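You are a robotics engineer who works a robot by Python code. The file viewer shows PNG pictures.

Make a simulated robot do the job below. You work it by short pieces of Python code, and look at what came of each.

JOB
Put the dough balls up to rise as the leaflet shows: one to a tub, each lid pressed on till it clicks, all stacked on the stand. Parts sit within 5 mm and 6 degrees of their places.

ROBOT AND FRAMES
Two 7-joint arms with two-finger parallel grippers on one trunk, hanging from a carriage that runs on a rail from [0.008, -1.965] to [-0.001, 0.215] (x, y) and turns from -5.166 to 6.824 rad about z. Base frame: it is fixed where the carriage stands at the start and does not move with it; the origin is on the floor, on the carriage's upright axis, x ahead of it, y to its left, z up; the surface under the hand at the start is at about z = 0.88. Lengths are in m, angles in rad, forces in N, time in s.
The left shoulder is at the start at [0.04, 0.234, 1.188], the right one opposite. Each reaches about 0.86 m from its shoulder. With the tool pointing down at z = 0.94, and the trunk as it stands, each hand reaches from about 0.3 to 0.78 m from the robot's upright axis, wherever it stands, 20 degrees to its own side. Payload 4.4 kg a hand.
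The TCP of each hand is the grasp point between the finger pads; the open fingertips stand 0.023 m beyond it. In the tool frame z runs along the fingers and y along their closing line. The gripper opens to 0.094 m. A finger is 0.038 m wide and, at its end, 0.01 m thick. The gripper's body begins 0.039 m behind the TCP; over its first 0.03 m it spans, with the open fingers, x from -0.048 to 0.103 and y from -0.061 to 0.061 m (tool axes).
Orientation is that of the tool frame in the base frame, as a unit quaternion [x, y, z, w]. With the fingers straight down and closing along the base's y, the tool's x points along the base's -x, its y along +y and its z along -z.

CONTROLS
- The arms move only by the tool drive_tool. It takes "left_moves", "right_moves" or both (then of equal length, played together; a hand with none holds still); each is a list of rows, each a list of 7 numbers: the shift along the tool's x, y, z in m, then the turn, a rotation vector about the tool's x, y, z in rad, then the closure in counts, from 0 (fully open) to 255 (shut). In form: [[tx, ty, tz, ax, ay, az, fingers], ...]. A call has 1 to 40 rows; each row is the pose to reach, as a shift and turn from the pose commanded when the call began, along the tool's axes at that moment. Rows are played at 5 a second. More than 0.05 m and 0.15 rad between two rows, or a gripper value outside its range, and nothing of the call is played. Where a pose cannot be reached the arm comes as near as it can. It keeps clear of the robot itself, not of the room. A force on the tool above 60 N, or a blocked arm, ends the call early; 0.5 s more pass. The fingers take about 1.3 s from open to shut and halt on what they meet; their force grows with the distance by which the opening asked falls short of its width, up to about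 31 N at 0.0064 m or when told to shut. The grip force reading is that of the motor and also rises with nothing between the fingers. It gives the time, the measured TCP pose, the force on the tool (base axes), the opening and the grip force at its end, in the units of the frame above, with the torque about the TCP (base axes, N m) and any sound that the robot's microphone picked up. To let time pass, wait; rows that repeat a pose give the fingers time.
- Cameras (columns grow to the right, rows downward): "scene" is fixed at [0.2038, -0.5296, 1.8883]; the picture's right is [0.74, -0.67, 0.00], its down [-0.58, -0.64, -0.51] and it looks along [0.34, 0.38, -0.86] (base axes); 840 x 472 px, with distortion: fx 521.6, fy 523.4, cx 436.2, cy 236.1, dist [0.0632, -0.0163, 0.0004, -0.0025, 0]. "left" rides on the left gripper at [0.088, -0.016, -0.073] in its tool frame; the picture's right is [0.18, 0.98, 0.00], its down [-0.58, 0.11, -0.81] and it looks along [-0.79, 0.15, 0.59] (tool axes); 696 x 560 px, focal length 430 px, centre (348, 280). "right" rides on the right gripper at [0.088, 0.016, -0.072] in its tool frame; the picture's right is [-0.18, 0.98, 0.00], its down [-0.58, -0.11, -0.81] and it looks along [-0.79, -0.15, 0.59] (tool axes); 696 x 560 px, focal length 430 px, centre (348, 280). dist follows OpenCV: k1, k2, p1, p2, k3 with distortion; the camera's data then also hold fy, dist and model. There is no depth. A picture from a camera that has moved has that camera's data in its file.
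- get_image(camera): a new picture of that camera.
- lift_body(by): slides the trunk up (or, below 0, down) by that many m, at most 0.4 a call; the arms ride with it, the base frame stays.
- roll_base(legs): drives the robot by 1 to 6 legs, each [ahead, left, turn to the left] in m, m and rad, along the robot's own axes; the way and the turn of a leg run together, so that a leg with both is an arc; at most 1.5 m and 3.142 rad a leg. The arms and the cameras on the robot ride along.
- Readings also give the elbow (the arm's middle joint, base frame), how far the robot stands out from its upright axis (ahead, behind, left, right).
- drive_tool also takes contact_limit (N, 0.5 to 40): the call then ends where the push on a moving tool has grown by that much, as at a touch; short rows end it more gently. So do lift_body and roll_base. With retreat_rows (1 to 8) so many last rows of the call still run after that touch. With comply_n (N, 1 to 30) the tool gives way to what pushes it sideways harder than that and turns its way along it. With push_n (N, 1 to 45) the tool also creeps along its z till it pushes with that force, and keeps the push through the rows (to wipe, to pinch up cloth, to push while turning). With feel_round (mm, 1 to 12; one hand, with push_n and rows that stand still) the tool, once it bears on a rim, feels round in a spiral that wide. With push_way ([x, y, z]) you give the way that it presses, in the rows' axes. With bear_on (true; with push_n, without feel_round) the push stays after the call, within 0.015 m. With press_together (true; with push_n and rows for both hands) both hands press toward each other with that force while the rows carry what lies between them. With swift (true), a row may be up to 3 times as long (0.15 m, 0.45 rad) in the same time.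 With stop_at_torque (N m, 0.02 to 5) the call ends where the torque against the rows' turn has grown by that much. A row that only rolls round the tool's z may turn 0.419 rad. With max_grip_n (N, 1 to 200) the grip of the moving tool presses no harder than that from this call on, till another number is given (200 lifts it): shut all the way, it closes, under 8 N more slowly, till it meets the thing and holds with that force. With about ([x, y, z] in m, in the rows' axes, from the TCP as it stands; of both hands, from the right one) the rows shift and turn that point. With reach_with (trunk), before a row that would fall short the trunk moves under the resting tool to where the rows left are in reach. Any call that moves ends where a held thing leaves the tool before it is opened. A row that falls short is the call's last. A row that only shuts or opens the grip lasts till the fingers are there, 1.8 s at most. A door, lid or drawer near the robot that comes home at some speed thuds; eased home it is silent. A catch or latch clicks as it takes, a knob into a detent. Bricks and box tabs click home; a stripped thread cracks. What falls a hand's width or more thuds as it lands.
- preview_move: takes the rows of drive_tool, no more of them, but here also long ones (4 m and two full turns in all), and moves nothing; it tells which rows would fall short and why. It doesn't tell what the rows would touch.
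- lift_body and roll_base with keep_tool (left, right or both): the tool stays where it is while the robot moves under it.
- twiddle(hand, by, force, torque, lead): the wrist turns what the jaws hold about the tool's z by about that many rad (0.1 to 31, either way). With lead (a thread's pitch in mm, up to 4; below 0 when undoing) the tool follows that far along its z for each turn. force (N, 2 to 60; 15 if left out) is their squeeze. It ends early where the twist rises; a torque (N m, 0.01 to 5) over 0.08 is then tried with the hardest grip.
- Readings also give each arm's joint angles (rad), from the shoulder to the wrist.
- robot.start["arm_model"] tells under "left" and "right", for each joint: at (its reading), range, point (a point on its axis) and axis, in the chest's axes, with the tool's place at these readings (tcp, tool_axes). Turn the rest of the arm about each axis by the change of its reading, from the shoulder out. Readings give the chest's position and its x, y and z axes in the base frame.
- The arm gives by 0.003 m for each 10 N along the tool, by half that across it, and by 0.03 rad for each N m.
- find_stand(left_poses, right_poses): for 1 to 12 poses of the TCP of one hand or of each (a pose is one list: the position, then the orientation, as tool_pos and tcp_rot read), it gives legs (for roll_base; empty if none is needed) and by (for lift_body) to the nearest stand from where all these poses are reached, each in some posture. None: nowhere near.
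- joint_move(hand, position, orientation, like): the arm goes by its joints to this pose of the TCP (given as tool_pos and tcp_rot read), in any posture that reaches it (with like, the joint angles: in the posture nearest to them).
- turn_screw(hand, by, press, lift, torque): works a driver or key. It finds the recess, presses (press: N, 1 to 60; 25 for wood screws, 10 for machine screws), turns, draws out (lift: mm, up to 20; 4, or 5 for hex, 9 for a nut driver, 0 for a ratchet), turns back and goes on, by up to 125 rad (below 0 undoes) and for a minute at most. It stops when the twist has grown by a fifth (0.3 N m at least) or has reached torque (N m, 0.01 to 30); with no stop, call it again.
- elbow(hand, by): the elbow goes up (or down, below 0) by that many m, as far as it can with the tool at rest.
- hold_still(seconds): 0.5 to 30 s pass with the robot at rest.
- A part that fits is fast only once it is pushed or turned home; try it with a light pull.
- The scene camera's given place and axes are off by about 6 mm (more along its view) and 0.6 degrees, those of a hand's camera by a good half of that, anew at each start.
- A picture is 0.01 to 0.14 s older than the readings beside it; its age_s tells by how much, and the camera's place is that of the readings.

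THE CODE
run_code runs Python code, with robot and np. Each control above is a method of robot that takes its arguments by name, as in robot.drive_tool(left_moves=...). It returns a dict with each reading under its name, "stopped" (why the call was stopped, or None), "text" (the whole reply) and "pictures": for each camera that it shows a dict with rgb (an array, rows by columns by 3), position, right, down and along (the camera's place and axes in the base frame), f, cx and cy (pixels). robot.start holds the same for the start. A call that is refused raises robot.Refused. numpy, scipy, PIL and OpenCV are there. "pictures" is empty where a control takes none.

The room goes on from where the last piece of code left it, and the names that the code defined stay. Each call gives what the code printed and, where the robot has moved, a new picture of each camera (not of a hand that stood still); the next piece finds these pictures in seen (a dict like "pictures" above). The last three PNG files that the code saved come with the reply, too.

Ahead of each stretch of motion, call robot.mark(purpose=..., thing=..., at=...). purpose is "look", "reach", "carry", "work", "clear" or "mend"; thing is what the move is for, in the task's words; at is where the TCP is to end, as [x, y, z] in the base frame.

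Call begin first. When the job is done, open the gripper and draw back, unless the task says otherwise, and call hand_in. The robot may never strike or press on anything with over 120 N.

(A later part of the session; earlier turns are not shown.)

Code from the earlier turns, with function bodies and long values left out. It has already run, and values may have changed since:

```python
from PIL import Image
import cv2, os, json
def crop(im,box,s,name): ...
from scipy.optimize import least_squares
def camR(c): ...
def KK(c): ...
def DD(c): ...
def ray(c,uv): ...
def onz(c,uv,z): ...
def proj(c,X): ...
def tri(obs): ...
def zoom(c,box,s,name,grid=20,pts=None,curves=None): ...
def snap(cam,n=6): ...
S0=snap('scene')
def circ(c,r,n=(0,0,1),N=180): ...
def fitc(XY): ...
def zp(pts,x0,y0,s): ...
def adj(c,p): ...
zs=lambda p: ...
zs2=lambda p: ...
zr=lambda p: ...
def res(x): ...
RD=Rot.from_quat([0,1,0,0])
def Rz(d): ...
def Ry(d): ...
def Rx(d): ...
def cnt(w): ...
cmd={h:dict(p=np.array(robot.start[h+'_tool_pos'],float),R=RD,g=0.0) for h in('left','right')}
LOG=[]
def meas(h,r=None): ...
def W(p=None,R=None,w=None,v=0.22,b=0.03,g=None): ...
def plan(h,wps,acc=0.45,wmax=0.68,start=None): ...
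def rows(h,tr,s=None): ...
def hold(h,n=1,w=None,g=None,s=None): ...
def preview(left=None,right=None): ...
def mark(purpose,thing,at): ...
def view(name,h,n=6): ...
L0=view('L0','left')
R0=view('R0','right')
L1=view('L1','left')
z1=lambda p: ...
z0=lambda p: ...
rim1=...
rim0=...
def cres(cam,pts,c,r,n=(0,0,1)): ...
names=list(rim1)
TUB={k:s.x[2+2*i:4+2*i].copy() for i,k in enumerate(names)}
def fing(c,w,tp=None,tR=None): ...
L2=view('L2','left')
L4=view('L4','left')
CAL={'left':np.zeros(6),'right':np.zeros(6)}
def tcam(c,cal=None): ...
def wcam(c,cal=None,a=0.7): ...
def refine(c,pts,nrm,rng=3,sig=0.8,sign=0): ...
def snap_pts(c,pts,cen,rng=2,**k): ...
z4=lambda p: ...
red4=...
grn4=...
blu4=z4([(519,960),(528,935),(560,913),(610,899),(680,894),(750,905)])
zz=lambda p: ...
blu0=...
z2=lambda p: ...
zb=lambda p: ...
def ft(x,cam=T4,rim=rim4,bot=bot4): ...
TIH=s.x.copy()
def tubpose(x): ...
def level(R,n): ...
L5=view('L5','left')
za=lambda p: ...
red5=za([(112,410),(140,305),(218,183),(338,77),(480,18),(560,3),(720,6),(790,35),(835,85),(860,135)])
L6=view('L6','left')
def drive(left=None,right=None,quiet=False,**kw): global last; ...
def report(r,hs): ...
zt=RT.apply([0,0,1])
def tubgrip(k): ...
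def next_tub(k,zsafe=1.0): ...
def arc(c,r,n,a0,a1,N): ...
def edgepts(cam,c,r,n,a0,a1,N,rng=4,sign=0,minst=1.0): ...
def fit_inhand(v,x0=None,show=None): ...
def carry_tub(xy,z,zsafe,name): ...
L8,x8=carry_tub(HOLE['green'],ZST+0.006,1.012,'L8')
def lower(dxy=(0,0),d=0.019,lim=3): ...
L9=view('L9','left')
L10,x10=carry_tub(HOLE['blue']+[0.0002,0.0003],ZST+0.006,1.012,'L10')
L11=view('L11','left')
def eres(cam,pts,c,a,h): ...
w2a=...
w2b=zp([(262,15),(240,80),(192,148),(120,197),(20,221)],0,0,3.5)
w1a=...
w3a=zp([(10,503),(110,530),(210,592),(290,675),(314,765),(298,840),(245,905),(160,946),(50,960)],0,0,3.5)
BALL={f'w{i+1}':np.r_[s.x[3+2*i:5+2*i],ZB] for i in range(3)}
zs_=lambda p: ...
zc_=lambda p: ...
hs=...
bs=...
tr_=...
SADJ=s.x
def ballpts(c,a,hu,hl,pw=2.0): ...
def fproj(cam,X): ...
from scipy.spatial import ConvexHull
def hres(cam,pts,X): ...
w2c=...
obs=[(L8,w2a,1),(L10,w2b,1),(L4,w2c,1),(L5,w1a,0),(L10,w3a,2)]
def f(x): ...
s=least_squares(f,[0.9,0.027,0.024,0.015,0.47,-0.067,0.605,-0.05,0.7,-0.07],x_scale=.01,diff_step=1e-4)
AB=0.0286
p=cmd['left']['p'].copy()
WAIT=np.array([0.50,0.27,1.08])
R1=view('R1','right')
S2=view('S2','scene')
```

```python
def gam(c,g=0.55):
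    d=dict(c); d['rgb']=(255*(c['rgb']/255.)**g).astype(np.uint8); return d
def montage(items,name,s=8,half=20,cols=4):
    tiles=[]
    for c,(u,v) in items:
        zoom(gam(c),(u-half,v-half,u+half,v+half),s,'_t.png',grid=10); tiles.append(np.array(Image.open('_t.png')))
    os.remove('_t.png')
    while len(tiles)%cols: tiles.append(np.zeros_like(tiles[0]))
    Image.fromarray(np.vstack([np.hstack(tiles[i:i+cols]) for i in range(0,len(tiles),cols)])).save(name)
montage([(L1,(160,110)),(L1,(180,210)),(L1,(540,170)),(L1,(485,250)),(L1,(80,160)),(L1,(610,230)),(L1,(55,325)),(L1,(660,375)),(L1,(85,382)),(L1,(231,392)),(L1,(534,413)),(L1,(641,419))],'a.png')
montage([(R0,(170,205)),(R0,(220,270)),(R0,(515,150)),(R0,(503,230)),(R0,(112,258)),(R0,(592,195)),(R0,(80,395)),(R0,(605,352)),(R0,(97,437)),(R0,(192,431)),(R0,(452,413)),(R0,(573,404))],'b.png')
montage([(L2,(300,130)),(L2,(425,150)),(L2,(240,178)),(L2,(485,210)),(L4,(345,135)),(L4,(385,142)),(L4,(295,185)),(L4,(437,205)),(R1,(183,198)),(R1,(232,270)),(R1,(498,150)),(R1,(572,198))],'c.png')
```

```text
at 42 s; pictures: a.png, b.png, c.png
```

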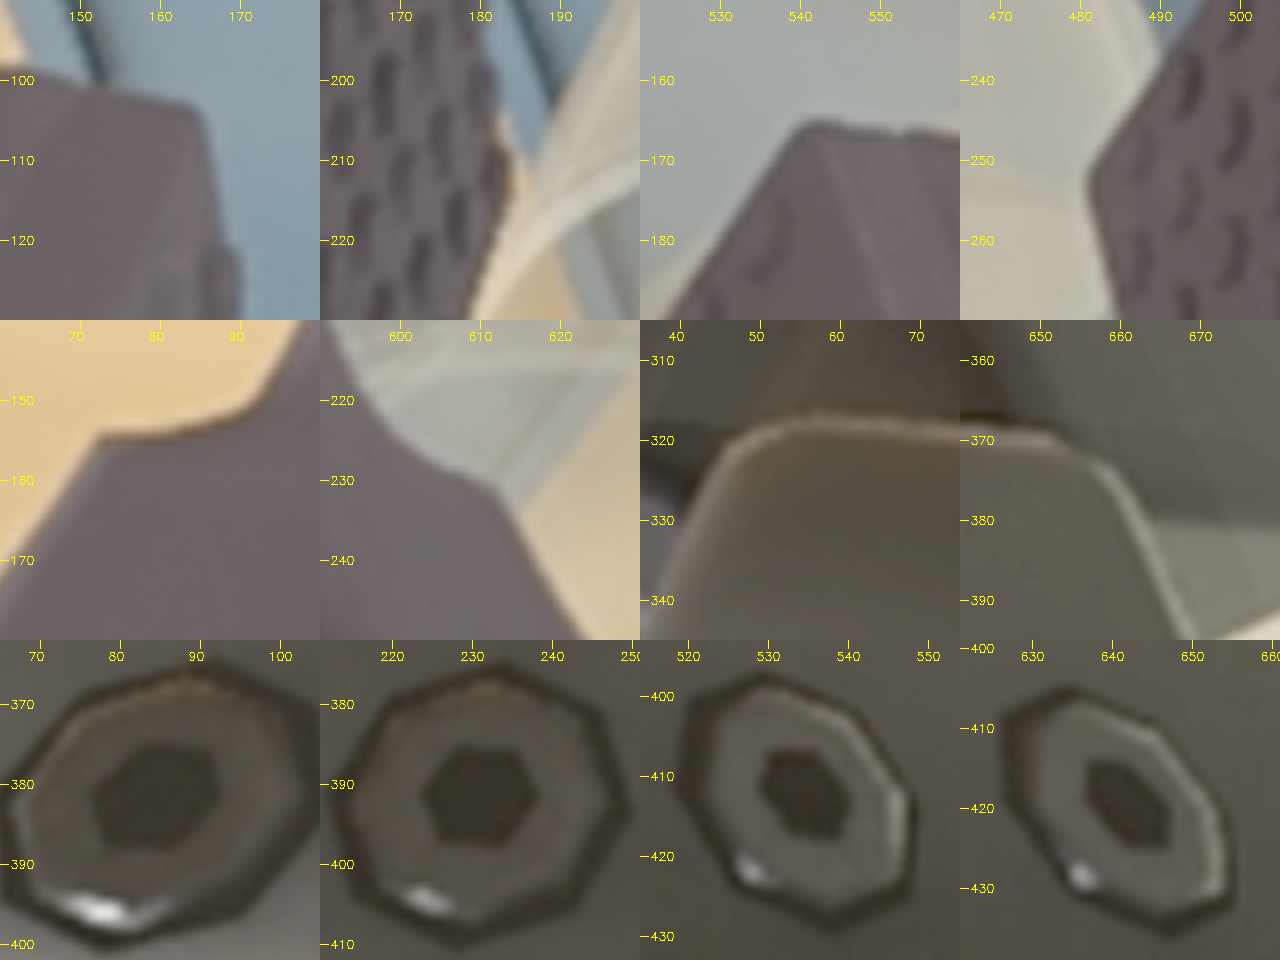

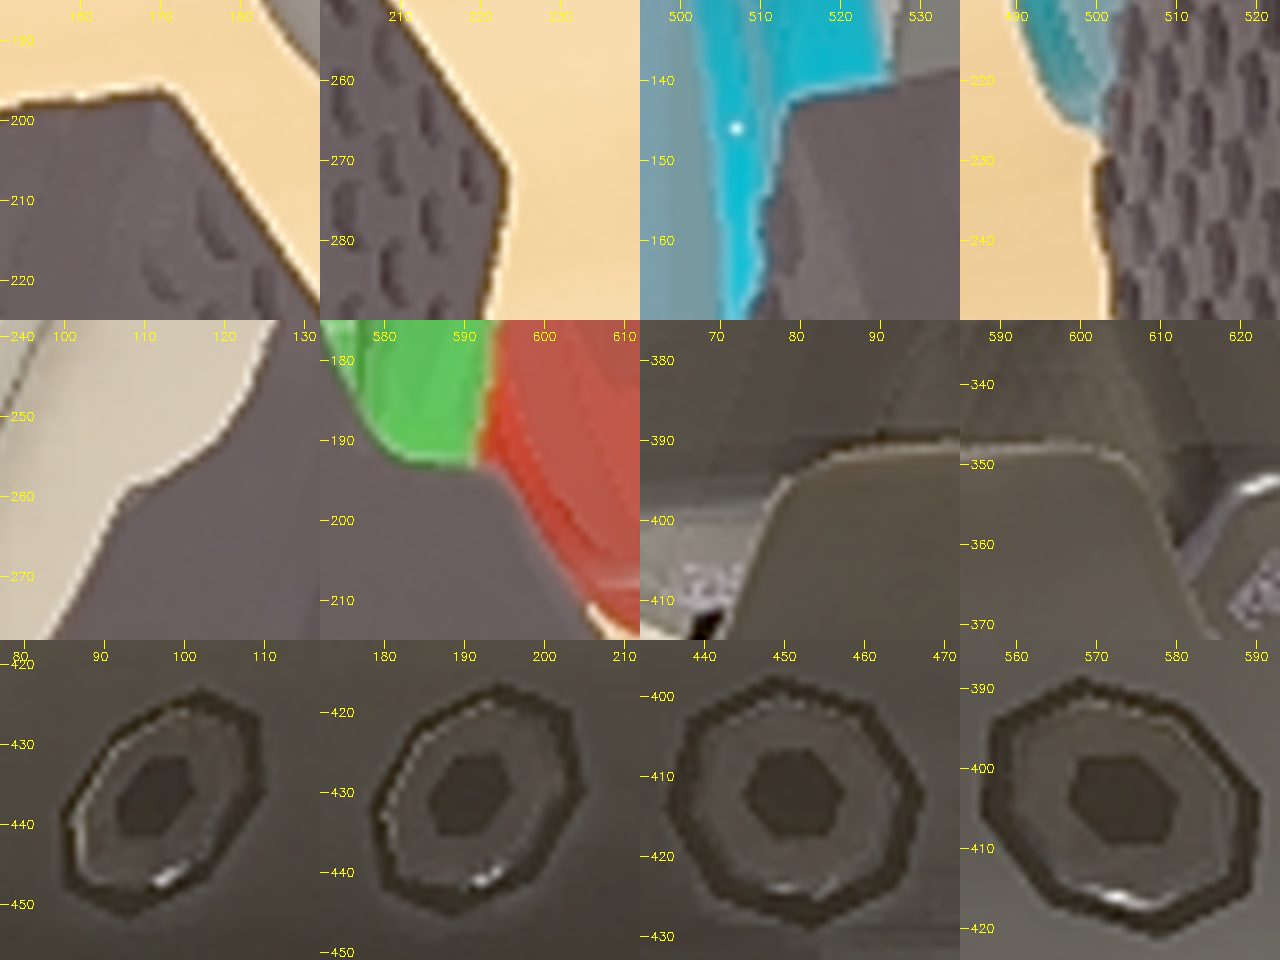

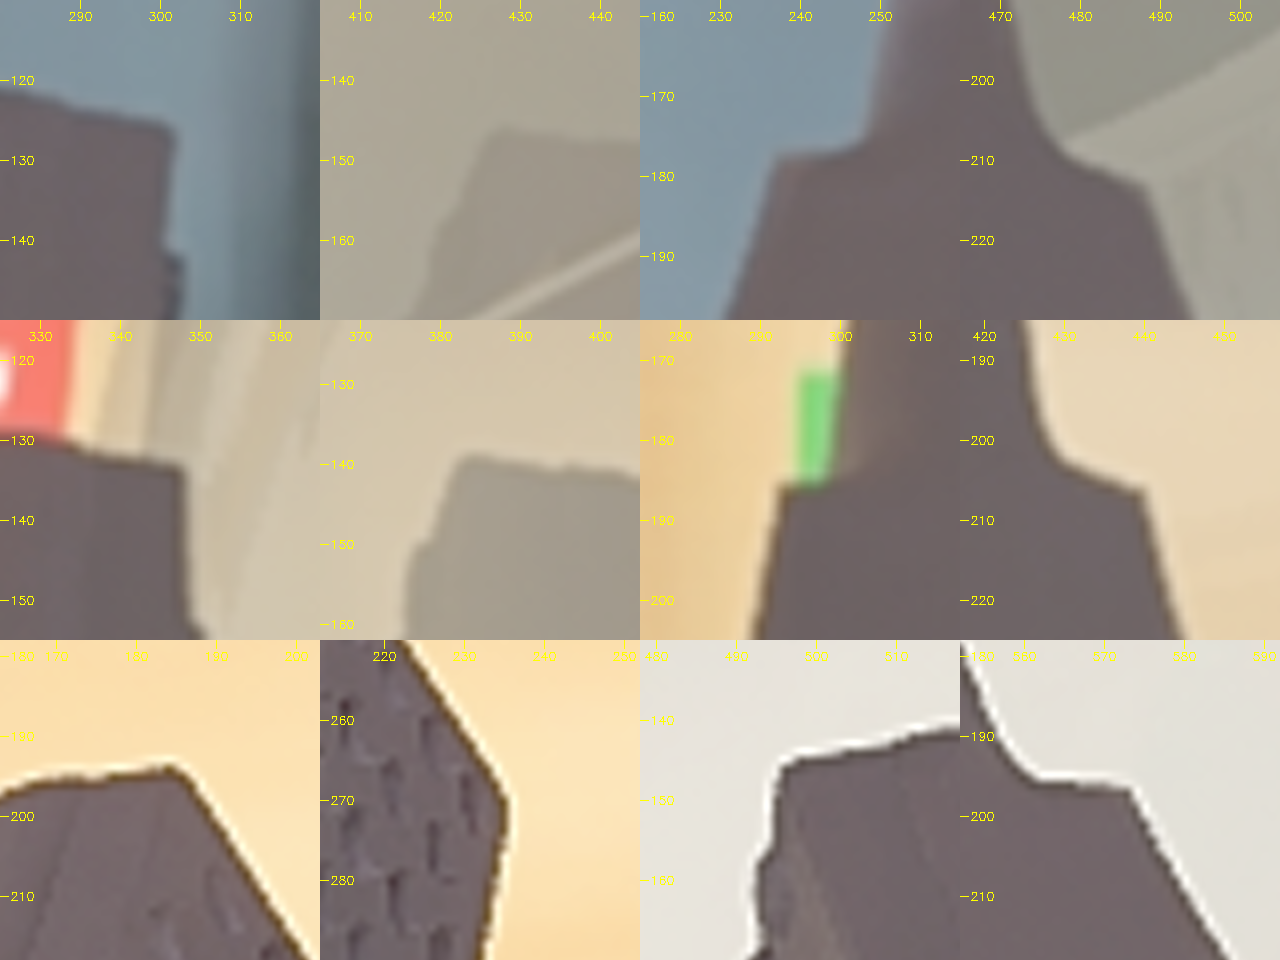

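```python
# (hand, feature, side, opening, pixel)
FO=[('left','tip',-1,.0939,(165.3,103)),('left','tip',1,.0939,(540,165)),('left','far',1,.0939,(480.7,251.5)),('left','step',-1,.0939,(72,154.3)),('left','step',1,.0939,(612,231)),
 ('left','so',-1,0,(84.3,381.6)),('left','si',-1,0,(231,391.6)),('left','si',1,0,(534.4,412.3)),('left','so',1,0,(642,419.6)),
 ('left','tip',-1,.030,(302.2,125.5)),('left','tip',1,.030,(426,145.6)),('left','step',-1,.030,(237,177)),('left','step',1,.030,(488,213)),
 ('left','tip',-1,.0068,(348.2,133)),('left','tip',1,.0068,(382.2,138.7)),('left','step',-1,.0068,(292.3,185.3)),('left','step',1,.0068,(440,206)),
 ('right','tip',-1,.094,(171.5,196)),('right','far',-1,.094,(224,270.5)),('right','tip',1,.094,(513,141.7)),('right','step',-1,.094,(107.5,259.5)),('right','step',1,.094,(593.5,193.7)),
 ('right','so',-1,0,(96.4,436.8)),('right','si',-1,0,(190.6,430.4)),('right','si',1,0,(451.3,412.2)),('right','so',1,0,(573.3,404)),
 ('right','tip',-1,.0852,(185.8,193.6)),('right','far',-1,.0852,(236,269.5)),('right','tip',1,.0852,(495.4,145.2)),('right','step',1,.0852,(573.5,196.3))]
def f(x):
    cal={'left':x[:6],'right':x[6:12]}; xt,dt,zt_=x[12:15]; st=x[15:18]; sx,sz,so,si=x[18:22]; out=[]
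    for h,k,sg,w,uv in FO:
        X={'tip':(xt,sg*(w/2+dt),zt_),'far':(-xt,sg*(w/2+dt),zt_),'step':(st[0],sg*(w/2+st[1]),st[2]),'so':(sx,sg*so,sz),'si':(sx,sg*si,sz)}[k]
        out+=list((fproj(tcam(L1 if h=='left' else R0,cal[h]),np.array([X]))[0]-uv)/(0.4 if k[0]=='s' and k!='step' else 0.7))
    for h in cal: out+=list(cal[h][:3]/0.0025)+list(cal[h][3:]/0.004)
    out+=[(xt-0.0185)/0.001,(zt_-0.023)/0.0005]
    return np.array(out)
s=least_squares(f,np.r_[np.zeros(12),0.019,0.001,0.023,0.019,0.015,0.005,0.03,-0.045,0.05,0.025],x_scale=.01)
print(s.cost); print('left',s.x[:6]);print('right',s.x[6:12]);print(s.x[12:]); print(np.round(s.fun,1))
print('sd',np.sqrt(np.diag(np.linalg.inv(s.jac.T@s.jac))))
CALF={'left':s.x[:6].copy(),'right':s.x[6:12].copy()}
```

```text
12.732516206448036
left [-0.0053 -0.0004  0.0025 -0.0016 -0.0006 -0.0034]
right [ 0.0058  0.0017  0.0009 -0.0069  0.0003  0.0022]
[ 0.0184  0.0009  0.0229  0.0189  0.0132  0.0005  0.0264 -0.0487  0.0394  0.0216]
[ 0.7  0.2 -0.5 -0.8 -0.3 -0.4  0.8 -0.4 -0.1 -0.4 -0.3  0.1 -0.4  0.   0.5 -0.  -0.3 -0.  -0.4 -0.1 -0.2  0.2  0.1  0.6  0.3  0.2  0.2  0.1 -0.2 -0.2  0.3
 -0.   0.3  0.4  0.1 -0.6 -0.2  0.7  0.4  0.9  0.2 -0.1  1.1 -0.3 -0.2  0.1  0.5 -0.2 -0.4  0.3 -0.2 -0.3 -0.4 -0.2 -0.8  0.1  0.5 -0.2 -0.2  0.  -2.1 -0.2
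  1.  -0.4 -0.2 -0.9  2.3  0.7  0.4 -1.7  0.1  0.6 -0.1 -0.3]
sd [0.0004 0.0002 0.0006 0.0009 0.0028 0.0014 0.0004 0.0002 0.0006 0.0009 0.0028 0.0015 0.0001 0.0001 0.0005 0.0003 0.0001 0.0005 0.0004 0.0005 0.0002 0.0001]
at 42 s; pictures: none, as the robot has not moved
```

```python
CAL.update(CALF)
def f(x):
    z,r=x[:2]; c0=np.r_[x[2:4],z]; d=np.r_[x[4:6],0]; A=wcam(L4,a=.5);B=wcam(L0,a=.5)
    return np.r_[cres(A,red4,c0,r),cres(A,grn4,c0+d,r),cres(A,blu4,c0+2*d,r),cres(B,blu0,c0+2*d,r),cres(wcam(L5,a=.5),red5,c0,r)]
s=least_squares(f,[0.9,0.042,0.418,0.072,0.11,0.008],x_scale=.01); print(s.x,np.sqrt(np.mean(s.fun**2)))
ZST,RST=s.x[:2]; HOLE={k:s.x[2:4]+i*s.x[4:6] for i,k in enumerate(('red','green','blue'))}; print(HOLE)
TIH=TIH+[-0.005,0,0.0025,0,0]; xs=[]
for v in (L6,L9,L11):
    x=fit_inhand(v,TIH); xs.append(x); b,n=tubpose(x); C=wcam(v,a=.5); print('   placed bottom',C['P']+C['Rt'].apply(b),'rim',C['P']+C['Rt'].apply(x[:3]))
TIH=np.mean(xs,0)
def f(x):
    out=[]
    for i,k in enumerate(names):
        c=np.r_[x[1+2*i:3+2*i],x[0]]; out+=list(cres(wcam(L1),rim1[k],c,0.0466))
        if k in rim0: out+=list(cres(wcam(L0),rim0[k],c,0.0466))
    return np.array(out)
s=least_squares(f,np.r_[0.945,np.concatenate([TUB[k] for k in names])],x_scale=.01); ZRIM=s.x[0]; TUB={k:s.x[1+2*i:3+2*i].copy() for i,k in enumerate(names)}; print(ZRIM,TUB)
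def f(x):
    z,a,h=x[:3]; return np.concatenate([eres(wcam(v),p,np.r_[x[3+2*i:5+2*i],z],a,h) for v,p,i in obs])
s=least_squares(f,[0.892,0.028,0.024,0.47,-0.067,0.605,-0.05,0.7,-0.07],x_scale=.01); print(s.x)
ZB,AB,HB=s.x[:3]; BALL={f'w{i+1}':np.r_[s.x[3+2*i:5+2*i],ZB] for i in range(3)}
def f(p):
    S=adj(S0,p)
    return np.concatenate([cres(S,hs[k],np.r_[HOLE[k],ZST],0.042) for k in hs]+[eres(S,bs[k],BALL[k],AB,HB) for k in bs]+[cres(S,tr_[k],np.r_[TUB[k],ZRIM],0.046) for k in tr_]+[proj(S,BALL['w3'])-[467.7,208]]+[p[:3]/0.006*0.5,p[3:]/0.008*0.5])
s=least_squares(f,SADJ,x_scale=.01); SADJ=s.x; print(SADJ,np.sqrt(np.mean(s.fun**2))); S=adj(S0,SADJ)
for k,uv,z in (('b1',(431.3,306.7),ZB+0.008),('b2',(523.2,233.3),ZB),('d1',(602.4,372.1),ZB),('d2',(481,414),ZB+0.008)): BALL[k]=onz(S,uv,z)
print(BALL)
d2p=zp([(451,400),(462,330),(500,275),(560,232),(740,235),(795,290),(819,390),(805,470),(750,543),(640,583),(540,555),(475,490)],150,0,3)
s=least_squares(lambda x:eres(wcam(R1),d2p,x,AB,HB),BALL['d2'],x_scale=.01); print('d2 by size',s.x,np.round(s.fun,1))
for z in (0.895,0.9): 
    q=least_squares(lambda x:eres(wcam(R1),d2p,np.r_[x[:2],z],x[2],x[2]*HB/AB),[0.41,-0.42,0.028],x_scale=.01); print(z,q.x)
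d1p=zp([(52,360),(75,310),(125,288),(180,305),(211,360),(195,412),(140,437),(80,415)],160,30,2.5)
s=least_squares(lambda x:eres(wcam(R0),d1p,x,AB,HB),BALL['d1'],x_scale=.01); print('d1 by size',s.x,np.round(s.fun,1), 'at ZB',least_squares(lambda x:eres(wcam(R0),d1p,np.r_[x[:2],ZB],x[2],x[2]*HB/AB),[0.63,-0.52,.028],x_scale=.01).x)
zoom(R1,(330,280,696,400),3.5,'a.png',grid=10)
zoom(S2,(450,215,620,370),6,'b.png',grid=10)
```

```text
[0.9003 0.042  0.4226 0.0758 0.1108 0.0093] 0.8736666721764912
{'red': array([0.4226, 0.0758]), 'green': array([0.5334, 0.0851]), 'blue': array([0.6442, 0.0944])}
in hand [-0.0015  0.042   0.002 ] [0.0122 6.0397] bottom [-0.0015  0.036   0.0587] med res 0.27 82
   placed bottom [0.4223 0.0744 0.8915] rim [0.4221 0.0743 0.9485]
in hand [-0.0019  0.0443  0.0049] [0.4931 5.0644] bottom [-0.0024  0.0393  0.0617] med res 0.56 78
   placed bottom [0.5352 0.0886 0.8891] rim [0.5345 0.0876 0.9461]
in hand [-0.0024  0.0445  0.0049] [0.7818 4.9647] bottom [-0.0032  0.0396  0.0617] med res 0.68 72
   placed bottom [0.6478 0.0983 0.8879] rim [0.6468 0.0971 0.9449]
0.944603988018477 {'A': array([0.4646, 0.3768]), 'F': array([0.4484, 0.489 ]), 'B': array([0.5683, 0.3365]), 'M': array([0.5523, 0.4478]), 'E': array([0.5369, 0.5598]), 'C': array([0.6554, 0.406 ]), 'D': array([0.6341, 0.5163])}
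[ 0.8923  0.0285  0.0238  0.4807 -0.0663  0.6144 -0.0491  0.7104 -0.071 ]
[ 0.0034  0.0016 -0.0043  0.01   -0.0038 -0.0009] 0.3491231282427834
{'w1': array([ 0.4807, -0.0663,  0.8923]), 'w2': array([ 0.6144, -0.0491,  0.8923]), 'w3': array([ 0.7104, -0.071 ,  0.8923]), 'b1': array([ 0.4837, -0.2006,  0.9003]), 'b2': array([ 0.7549, -0.2038,  0.8923]), 'd1': array([ 0.6394, -0.5159,  0.8923]), 'd2': array([ 0.4117, -0.4174,  0.9003])}
d2 by size [ 0.412  -0.4178  0.8994] [ 0.1  0.8 -0.6 -1.3  1.2  0.9 -1.4 -0.5  0.3  0.4 -0.2  0.2]
0.895 [ 0.4152 -0.4182  0.0292]
0.9 [ 0.4116 -0.4177  0.0284]
d1 by size [ 0.6409 -0.517   0.8907] [ 0.3 -1.3  0.3  1.1 -0.3 -0.8  0.2  0.7] at ZB [ 0.6397 -0.5161  0.0283]
at 42 s; pictures: a.png, b.png
```

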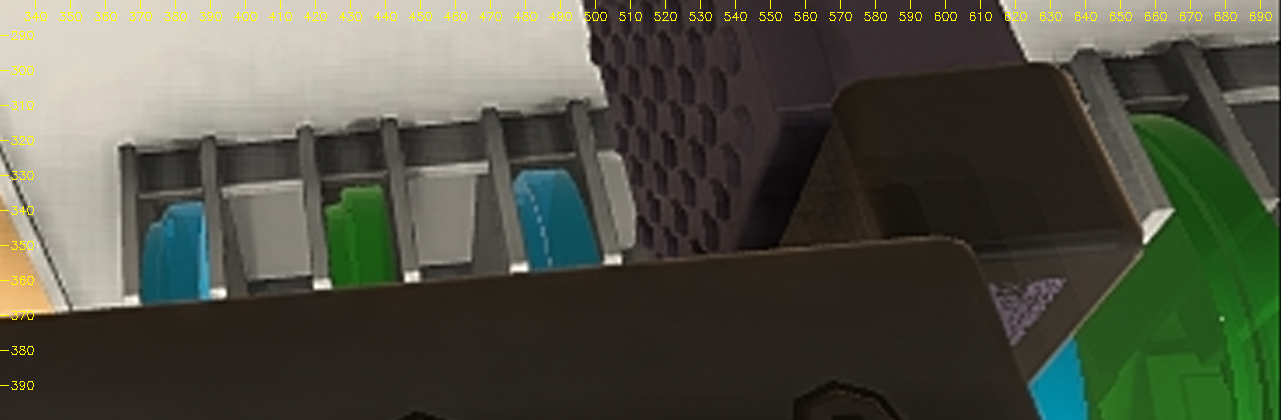

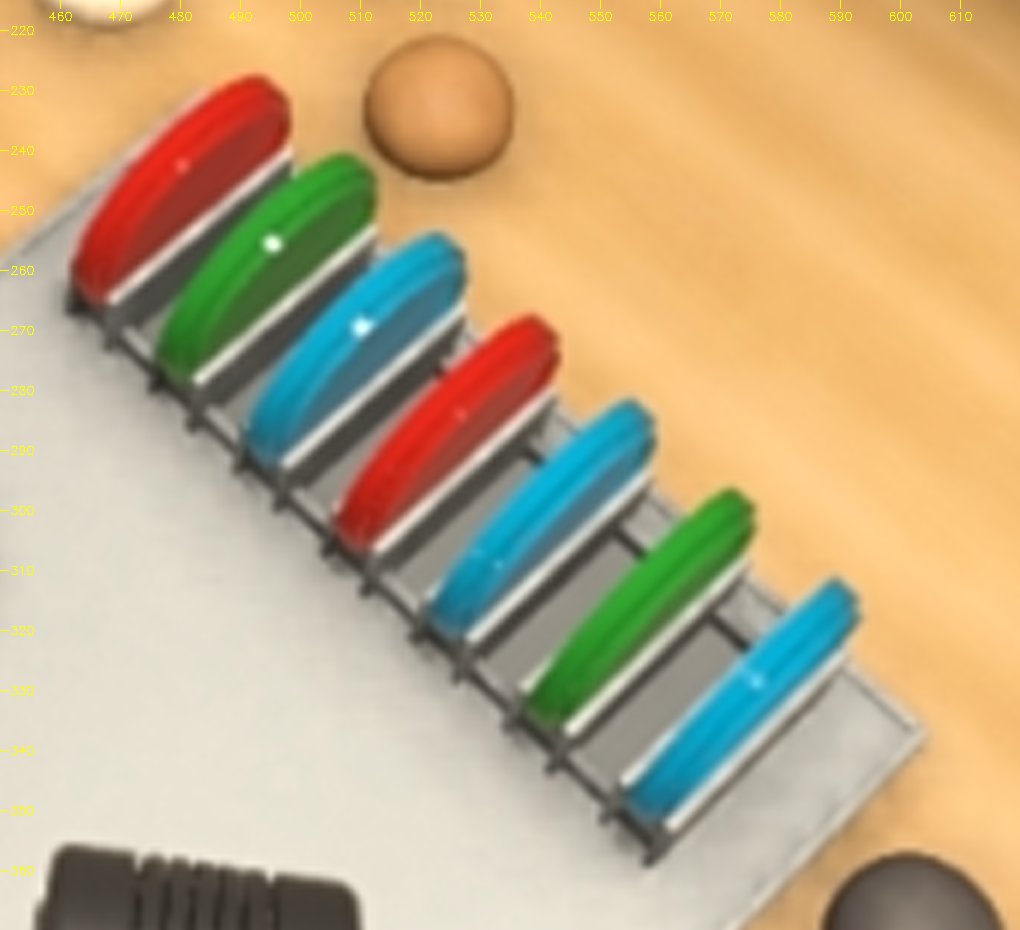

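```python
TIH=np.array([-0.0005,0.042,0.0025,0,0.108]); TIH=fit_inhand(L8,TIH); ZFLOOR=0.891; ZT=0.8795
BALL['d2']=np.array([0.412,-0.4178,0.900])
g=BALL['d2']+[0,0,0.017]
mark('reach','charcoal dough ball',g)
drive(right=plan('right',[W(g+[0,0,0.04],w=0.074,v=0.1,b=0.015),W(g,v=0.06)]))
R2=view('R2','right')
drive(right=hold('right',1,g=255),max_grip_n=8)
R3=view('R3','right')
zoom(gam(R3),(150,0,560,330),3,'a.png')
```

```text
in hand [-0.0004  0.042   0.0026] [-0.0615  6.1121] bottom [-0.0004  0.036   0.0593] med res 0.24 89
t=43.3 right p=[ 0.4121 -0.4165  0.9159] err_mm=[ 0.1  1.3 -1.1] rot_err=[0.   0.23 0.11] F=[0.5, -0.5, 1.2] T=[-0.01, 0.0, 0.0] w=0.0746 gf=0.0 q=[0.958, 1.335, -1.197, 2.012, 1.354, -1.429, 0.665]
t=45.3 right p=[ 0.4122 -0.4166  0.9155] err_mm=[ 0.2  1.2 -1.5] rot_err=[0.   0.23 0.11] F=[0.7, -0.3, 0.7] T=[0.01, 0.01, -0.02] w=0.0536 gf=7.1 q=[0.958, 1.335, -1.197, 2.011, 1.353, -1.429, 0.665]
at 45 s; pictures: scene, right, a.png
```

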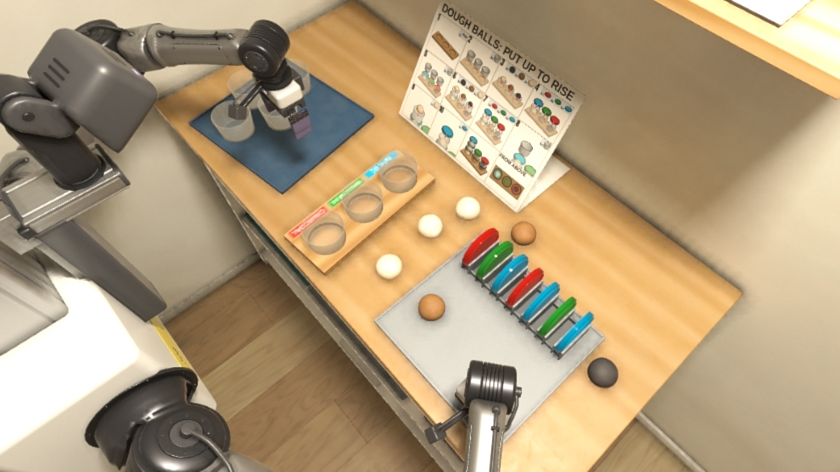

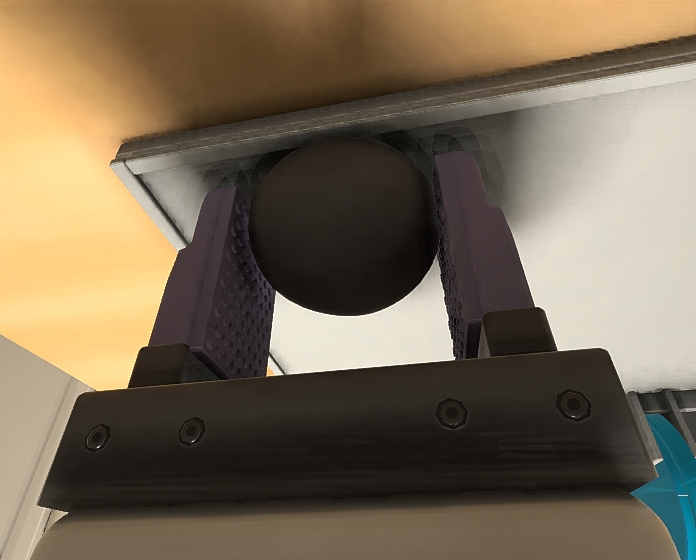

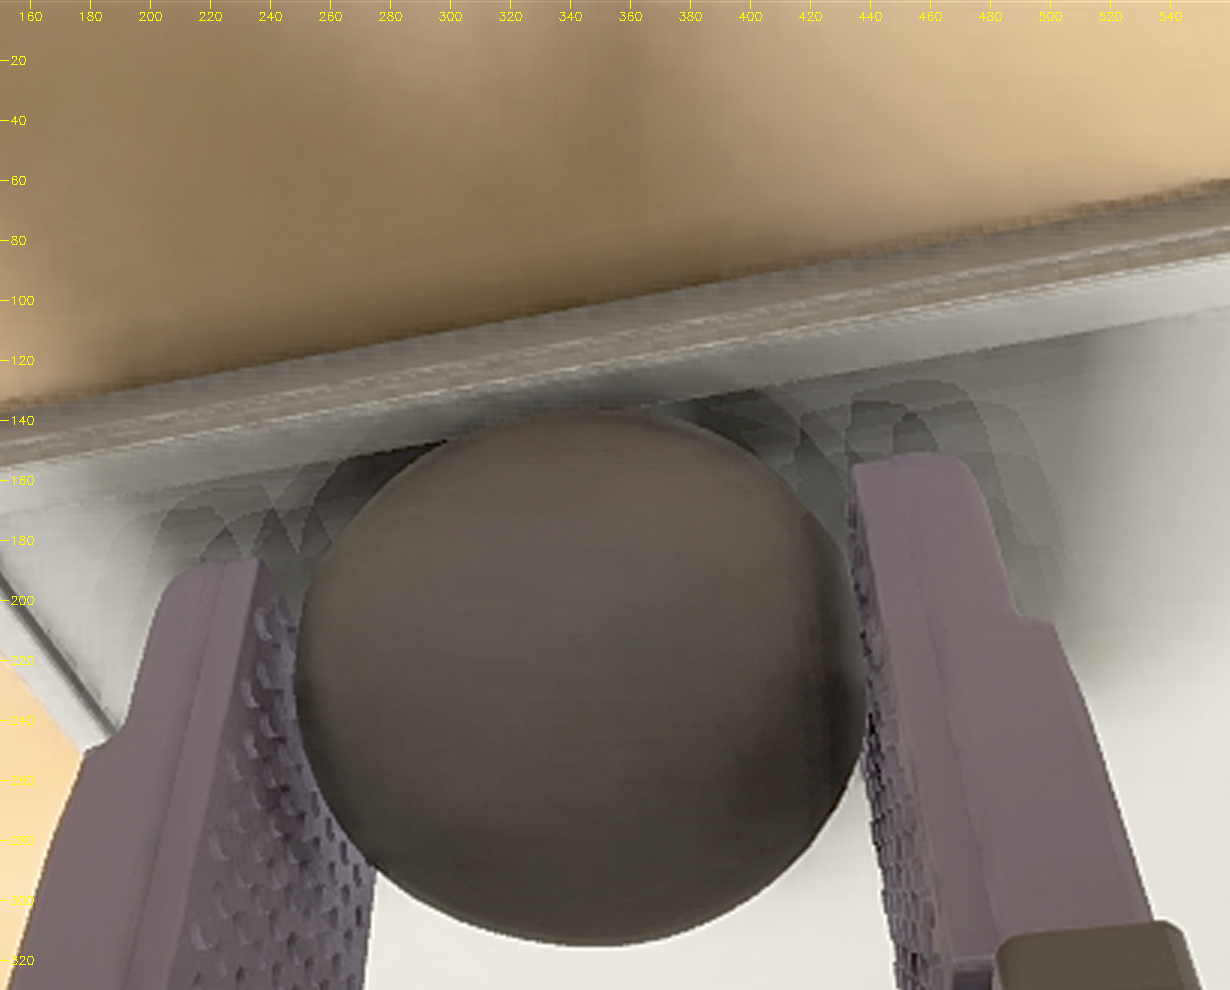

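```python
RIM={'red':np.r_[0.4223,0.0748,0.948],'green':np.r_[HOLE['green'],0.948],'blue':np.r_[HOLE['blue'],0.948]}
def ball_fit(cam,c0,a0=0,a1=360,rng=5,fixz=False,N=60,mask=None):
    c=np.array(c0,float)
    for r_ in (rng,3,2):
        H=fproj(cam,ballpts(c,AB,HB,HB)); H=H[ConvexHull(H).vertices]; m=H.mean(0); ang=np.degrees(np.arctan2(-(H[:,1]-m[1]),H[:,0]-m[0]))%360
        sel=((ang-a0)%360<=(a1-a0)); H=H[sel]; 
        if mask is not None: H=H[mask(H)]
        H=H[(H[:,0]>4)&(H[:,0]<691)&(H[:,1]>4)]
        n=H-m; n/=np.linalg.norm(n,axis=1,keepdims=True); e,st=refine(cam,H,n,r_); e=e[st>1.5]
        if fixz: s=least_squares(lambda x:eres(cam,e,np.r_[x,c[2]],AB,HB),c[:2],x_scale=.01,loss='soft_l1',f_scale=1); c=np.r_[s.x,c[2]]
        else: s=least_squares(lambda x:eres(cam,e,x,AB,HB),c,x_scale=.01,loss='soft_l1',f_scale=1); c=s.x
    return c,np.median(np.abs(s.fun)),e
print('ball in hand',ball_fit(tcam(R3),[0,0,0.016])[:2])
p=cmd['right']['p']; tgt=RIM['red']+[0,0,0.038]
tr=plan('right',[W(np.r_[p[:2],1.0],v=0.15,b=0.04),W(np.r_[tgt[:2],1.012],b=0.02),W(tgt,v=0.08)])
preview(right=tr)
mark('carry','charcoal dough ball',RIM['red']+[0,0,0.011])
drive(right=tr)
R4=view('R4','right'); print('ball in hand',ball_fit(tcam(R4),[0,0,0.016])[:2])
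zoom(R4,(120,0,580,360),2.8,'a.png',curves=[proj(wcam(R4),circ(RIM['red'],0.0466,N=90)),proj(wcam(R4),circ(RIM['red'],0.0443,N=90))])
```

```text
ball in hand (array([ 0.0002, -0.0001,  0.0168]), np.float64(0.4769750468873574))
17 rows: every row is in reach
t=49.2 right p=[0.4215 0.0753 0.9859] err_mm=[-0.8  0.5 -0.1] rot_err=[0.   0.11 0.11] F=[-1.0, -0.3, -0.9] T=[-0.02, -0.03, -0.03] w=0.0536 gf=7.2 q=[1.347, 0.12, -1.449, 1.768, 1.372, -1.705, 1.62]
ball in hand (array([ 0.0005, -0.0001,  0.0165]), np.float64(0.5508402730550747))
at 49 s; pictures: scene, right, a.png
```

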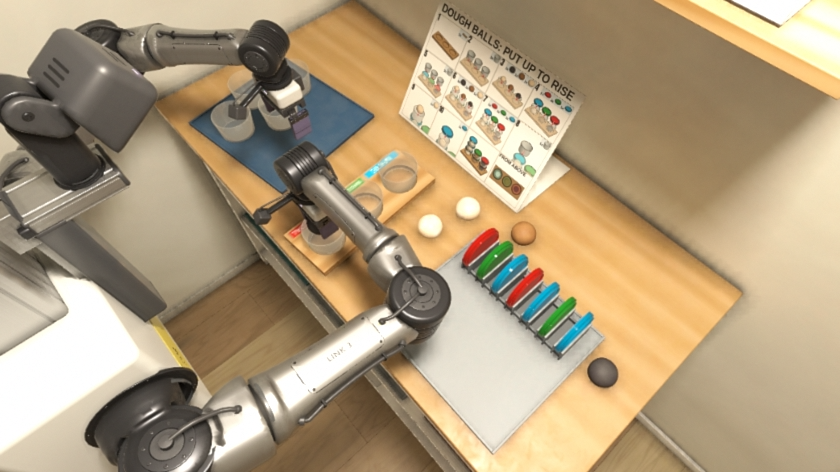

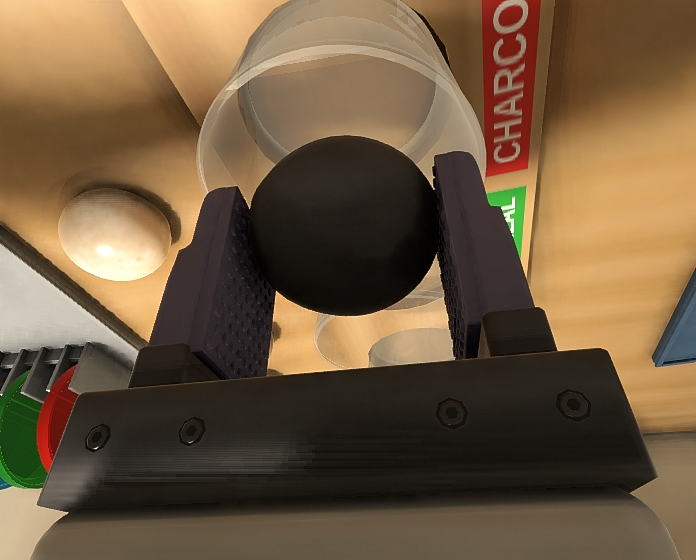

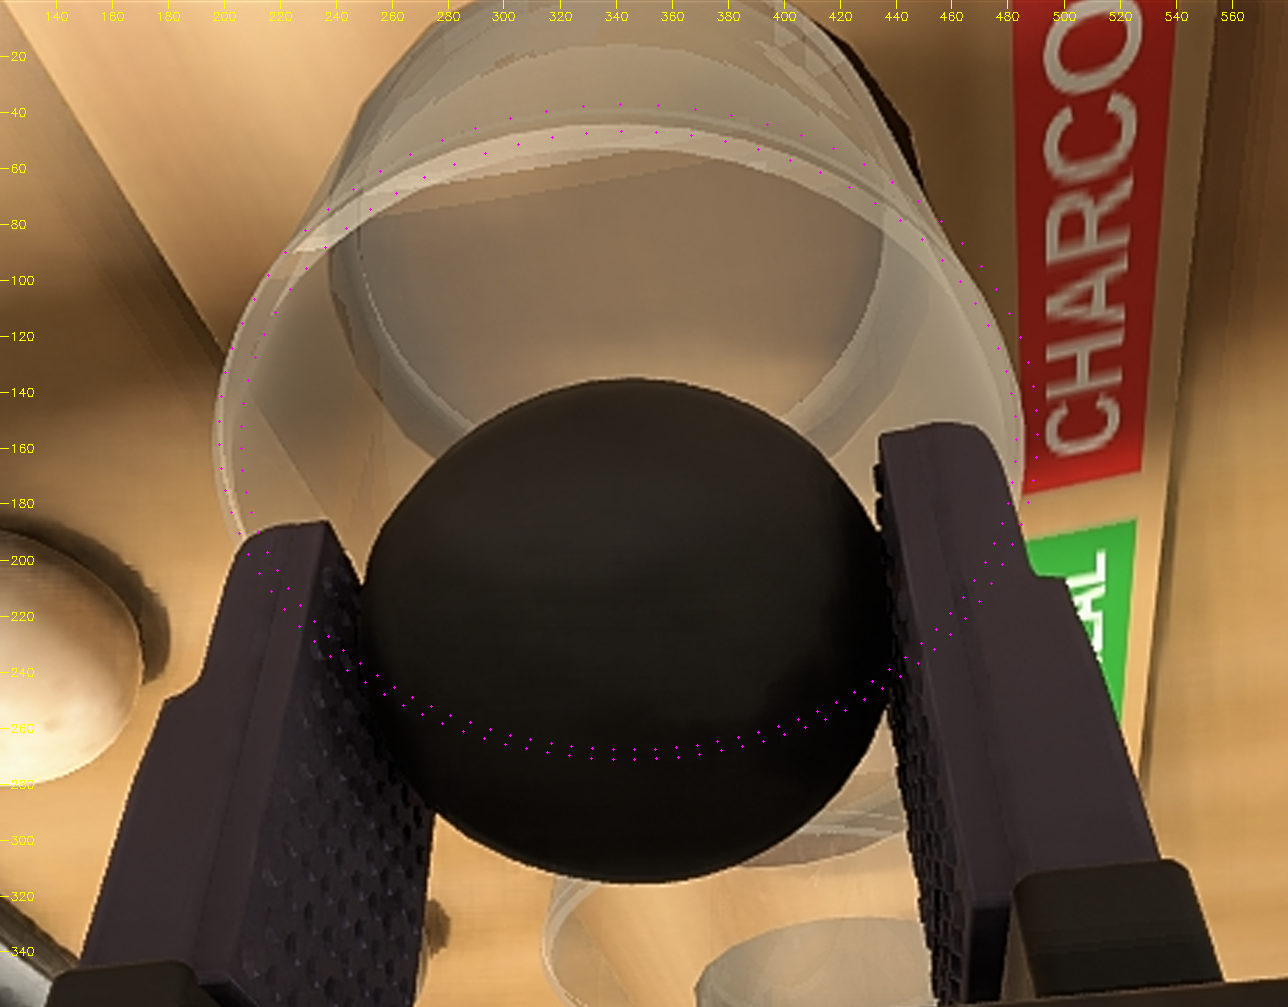

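```python
UP=np.array([0,0,1.])
def rim_fit(cam,c0,arcs,fixz=True,rngs=(7,3,2),show=None,box=(120,0,580,360),sc=2.8):
    "arcs: (radius,a0,a1,sign) with angles in the base frame"
    c=np.array(c0,float)
    for rng in rngs:
        E=[(edgepts(cam,c,r,UP,a0,a1,max(6,int(abs(a1-a0)/3)),rng,sg),r) for r,a0,a1,sg in arcs]; E=[e for e in E if len(e[0])]
        if fixz: s=least_squares(lambda x:np.concatenate([cres(cam,e,np.r_[x,c[2]],r) for e,r in E]),c[:2],x_scale=.01,loss='soft_l1',f_scale=.7); c=np.r_[s.x,c[2]]
        else: s=least_squares(lambda x:np.concatenate([cres(cam,e,x,r) for e,r in E]),c,x_scale=.01,loss='soft_l1',f_scale=.7); c=s.x
    if show: zoom(cam,box,sc,show,curves=[proj(cam,circ(c,r,N=90)) for r in set(a[0] for a in arcs)],pts=np.concatenate([e for e,r in E]))
    return c,round(float(np.median(np.abs(s.fun))),2),len(s.fun)
ARC_B=[(0.0443,140,220,1),(0.0466,250,275,0),(0.0466,105,130,0)]
C=wcam(R4)
c,_,_=o=rim_fit(C,RIM['red']+[0.0015,-0.0012,0],ARC_B,False,show='a.png'); print(o, rim_fit(C,RIM['red']+[0.0015,-0.0012,0],ARC_B,True))
print('rel to tool',c-C['P'])
```

```text
(array([0.4233, 0.0735, 0.9482]), 0.18, 36) (array([0.4234, 0.0735, 0.948 ]), 0.2, 36)
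rel to tool [ 0.0013 -0.0014 -0.0378]
at 49 s; pictures: a.png
```

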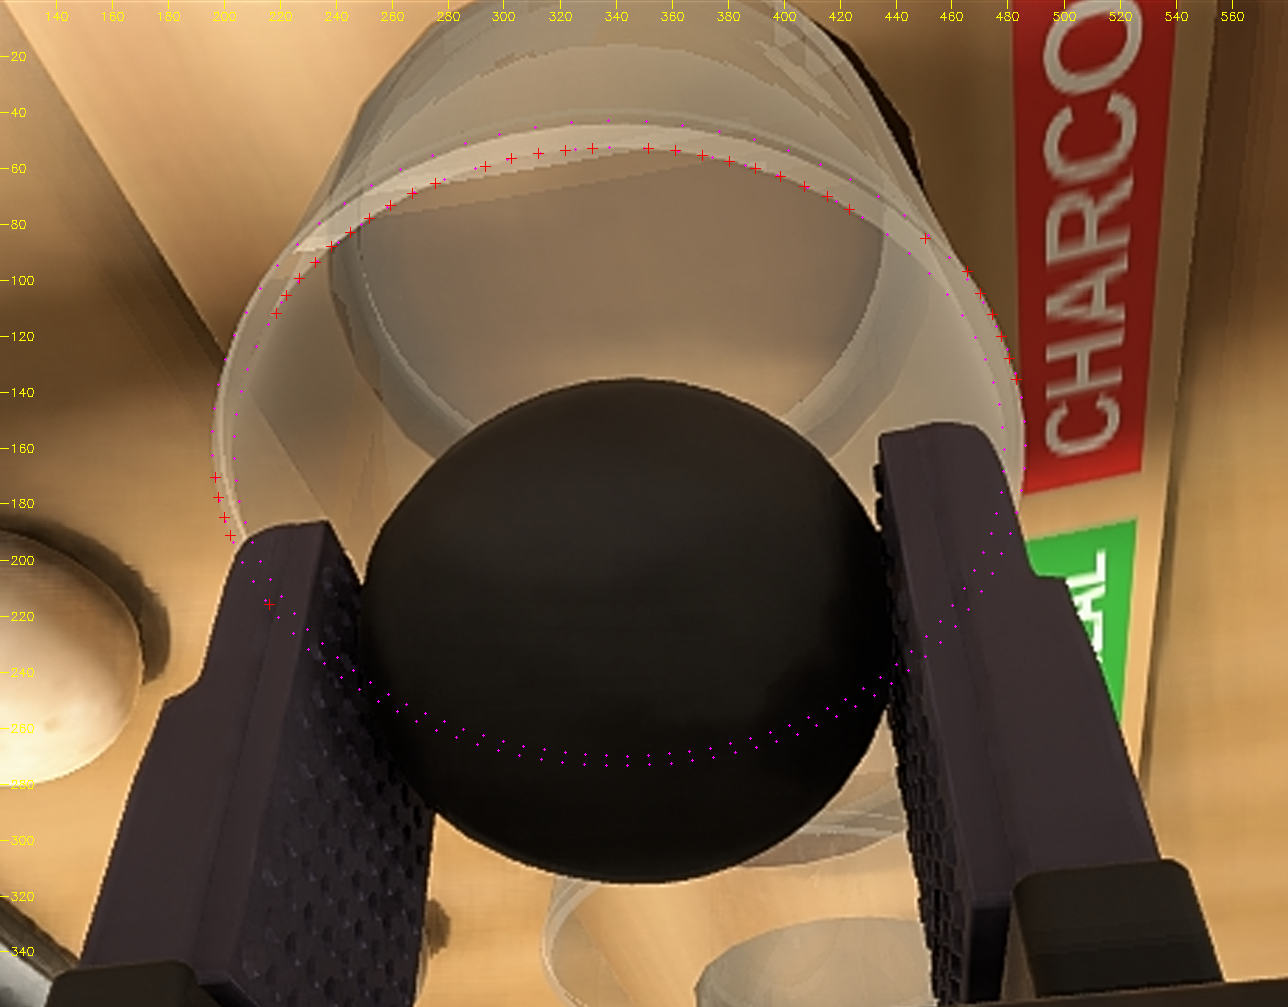

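```python
p=cmd['right']['p']+[0.0013,-0.0014,0]
r=drive(right=plan('right',[W(p+[0,0,-0.008],v=0.025,b=0.003),W(np.r_[p[:2],0.959],v=0.025)]),contact_limit=3)
R5=view('R5','right')
zoom(gam(R5,.7),(120,40,580,380),2.8,'a.png')
```

```text
t=50.8 right p=[0.4233 0.0745 0.9689] err_mm=[-0.3  1.1 -0. ] rot_err=[0.   0.11 0.11] F=[-0.3, -0.7, -1.2] T=[0.0, -0.02, 0.03] w=0.0532 gf=7.4 q=[1.323, 0.126, -1.466, 1.759, 1.344, -1.686, 1.606]
   >> stopped in row 5 (right hand): the force on the tool changed by as much as was asked; the commanded pose now lies on the row's line, as far along as the tool got
at 51 s; pictures: scene, right, a.png
```

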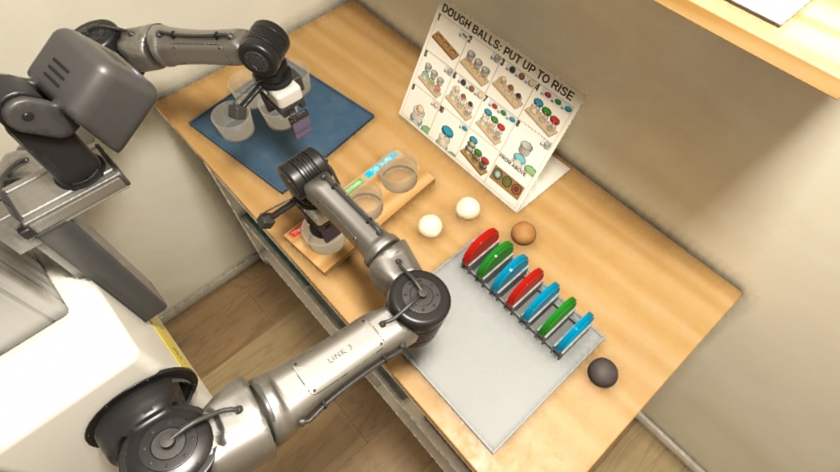

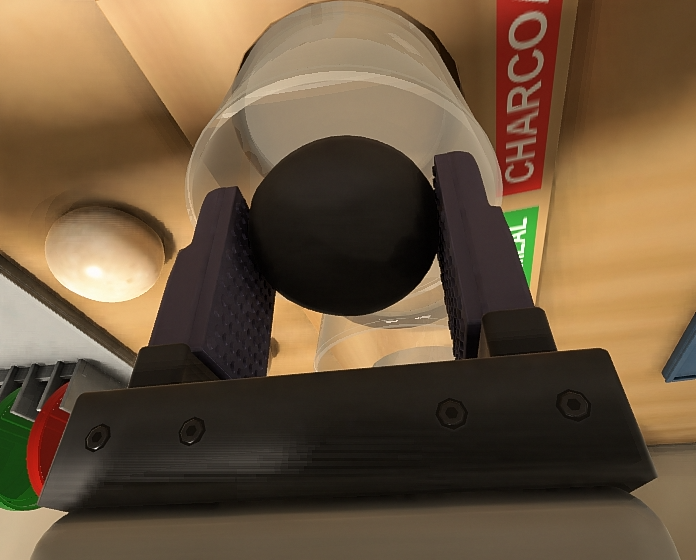

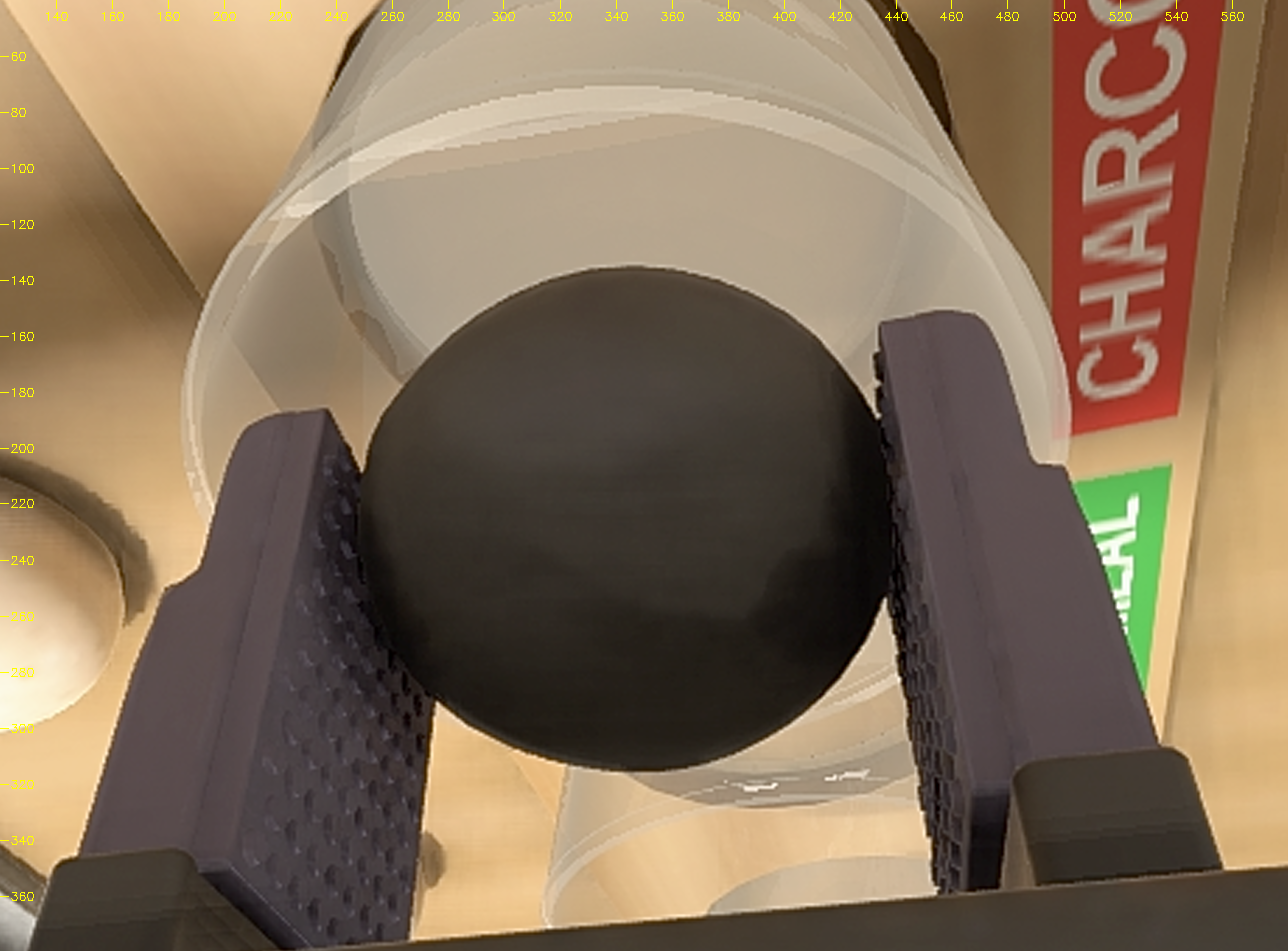

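```python
C=wcam(R5,a=0.5)
o=rim_fit(C,[0.4233,0.0735,0.948],[(0.0443,140,220,1),(0.0466,235,265,0),(0.0466,100,130,0)],False,show='a.png',box=(120,40,580,380)); print(o,'rel',o[0]-C['P'])
print(ball_fit(tcam(R5),[0,0,0.016])[:2])
print(LOG[-1])
```

```text
(array([0.4233, 0.0736, 0.9468]), 0.48, 41) rel [-0.0001 -0.0003 -0.0221]
(array([ 0.0005, -0.0001,  0.0166]), np.float64(0.5986434129215528))
t: 50.8
left_tool_pos: [0.5018, 0.2691, 1.0797]
left_tcp_rot: [0.001, 1.0, 0.001, -0.001]
left_wrist_force: [-0.1, 0.9, 0.3]
left_torque: [-0.01, 0.03, -0.01]
left_gripper_width: 0.0922
left_gripper_force: 0.0
left_joint angles: [1.527, 0.918, -1.361, 1.878, 1.599, -1.747, 0.956]
left_elbow: [0.2927, 0.5125, 1.182]
right_tool_pos: [0.4233, 0.0745, 0.9689]
right_tcp_rot: [-0.001, 1.0, 0.0, -0.001]
right_wrist_force: [-0.3, -0.7, -1.2]
right_torque: [0.0, -0.02, 0.03]
right_gripper_width: 0.0532
right_gripper_force: 7.4
right_joint angles: [1.323, 0.126, -1.466, 1.759, 1.344, -1.686, 1.606]
right_elbow: [0.4052, -0.2489, 1.1015]
right joints allow a turn about the tool's z of: [1.396, -4.538]
trunk travel left (down, up): [-0.327, 0.443]
robot x, y, heading: [-0.0008, 0.0014, 0.0]
stands out: [0.555, 0.094, 0.589, 0.31]
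chest position: [0.0008, -0.0007, 1.1903]
chest axes: [[1.0, 0.0, 0.0], [0.0, 1.0, 0.0], [0.0, 0.0, 1.0]]
stopped in row 5 (right hand): the force on the tool changed by as much as was asked; the commanded pose now lies on the row's line, as far along as the tool got
at 51 s; pictures: a.png
```

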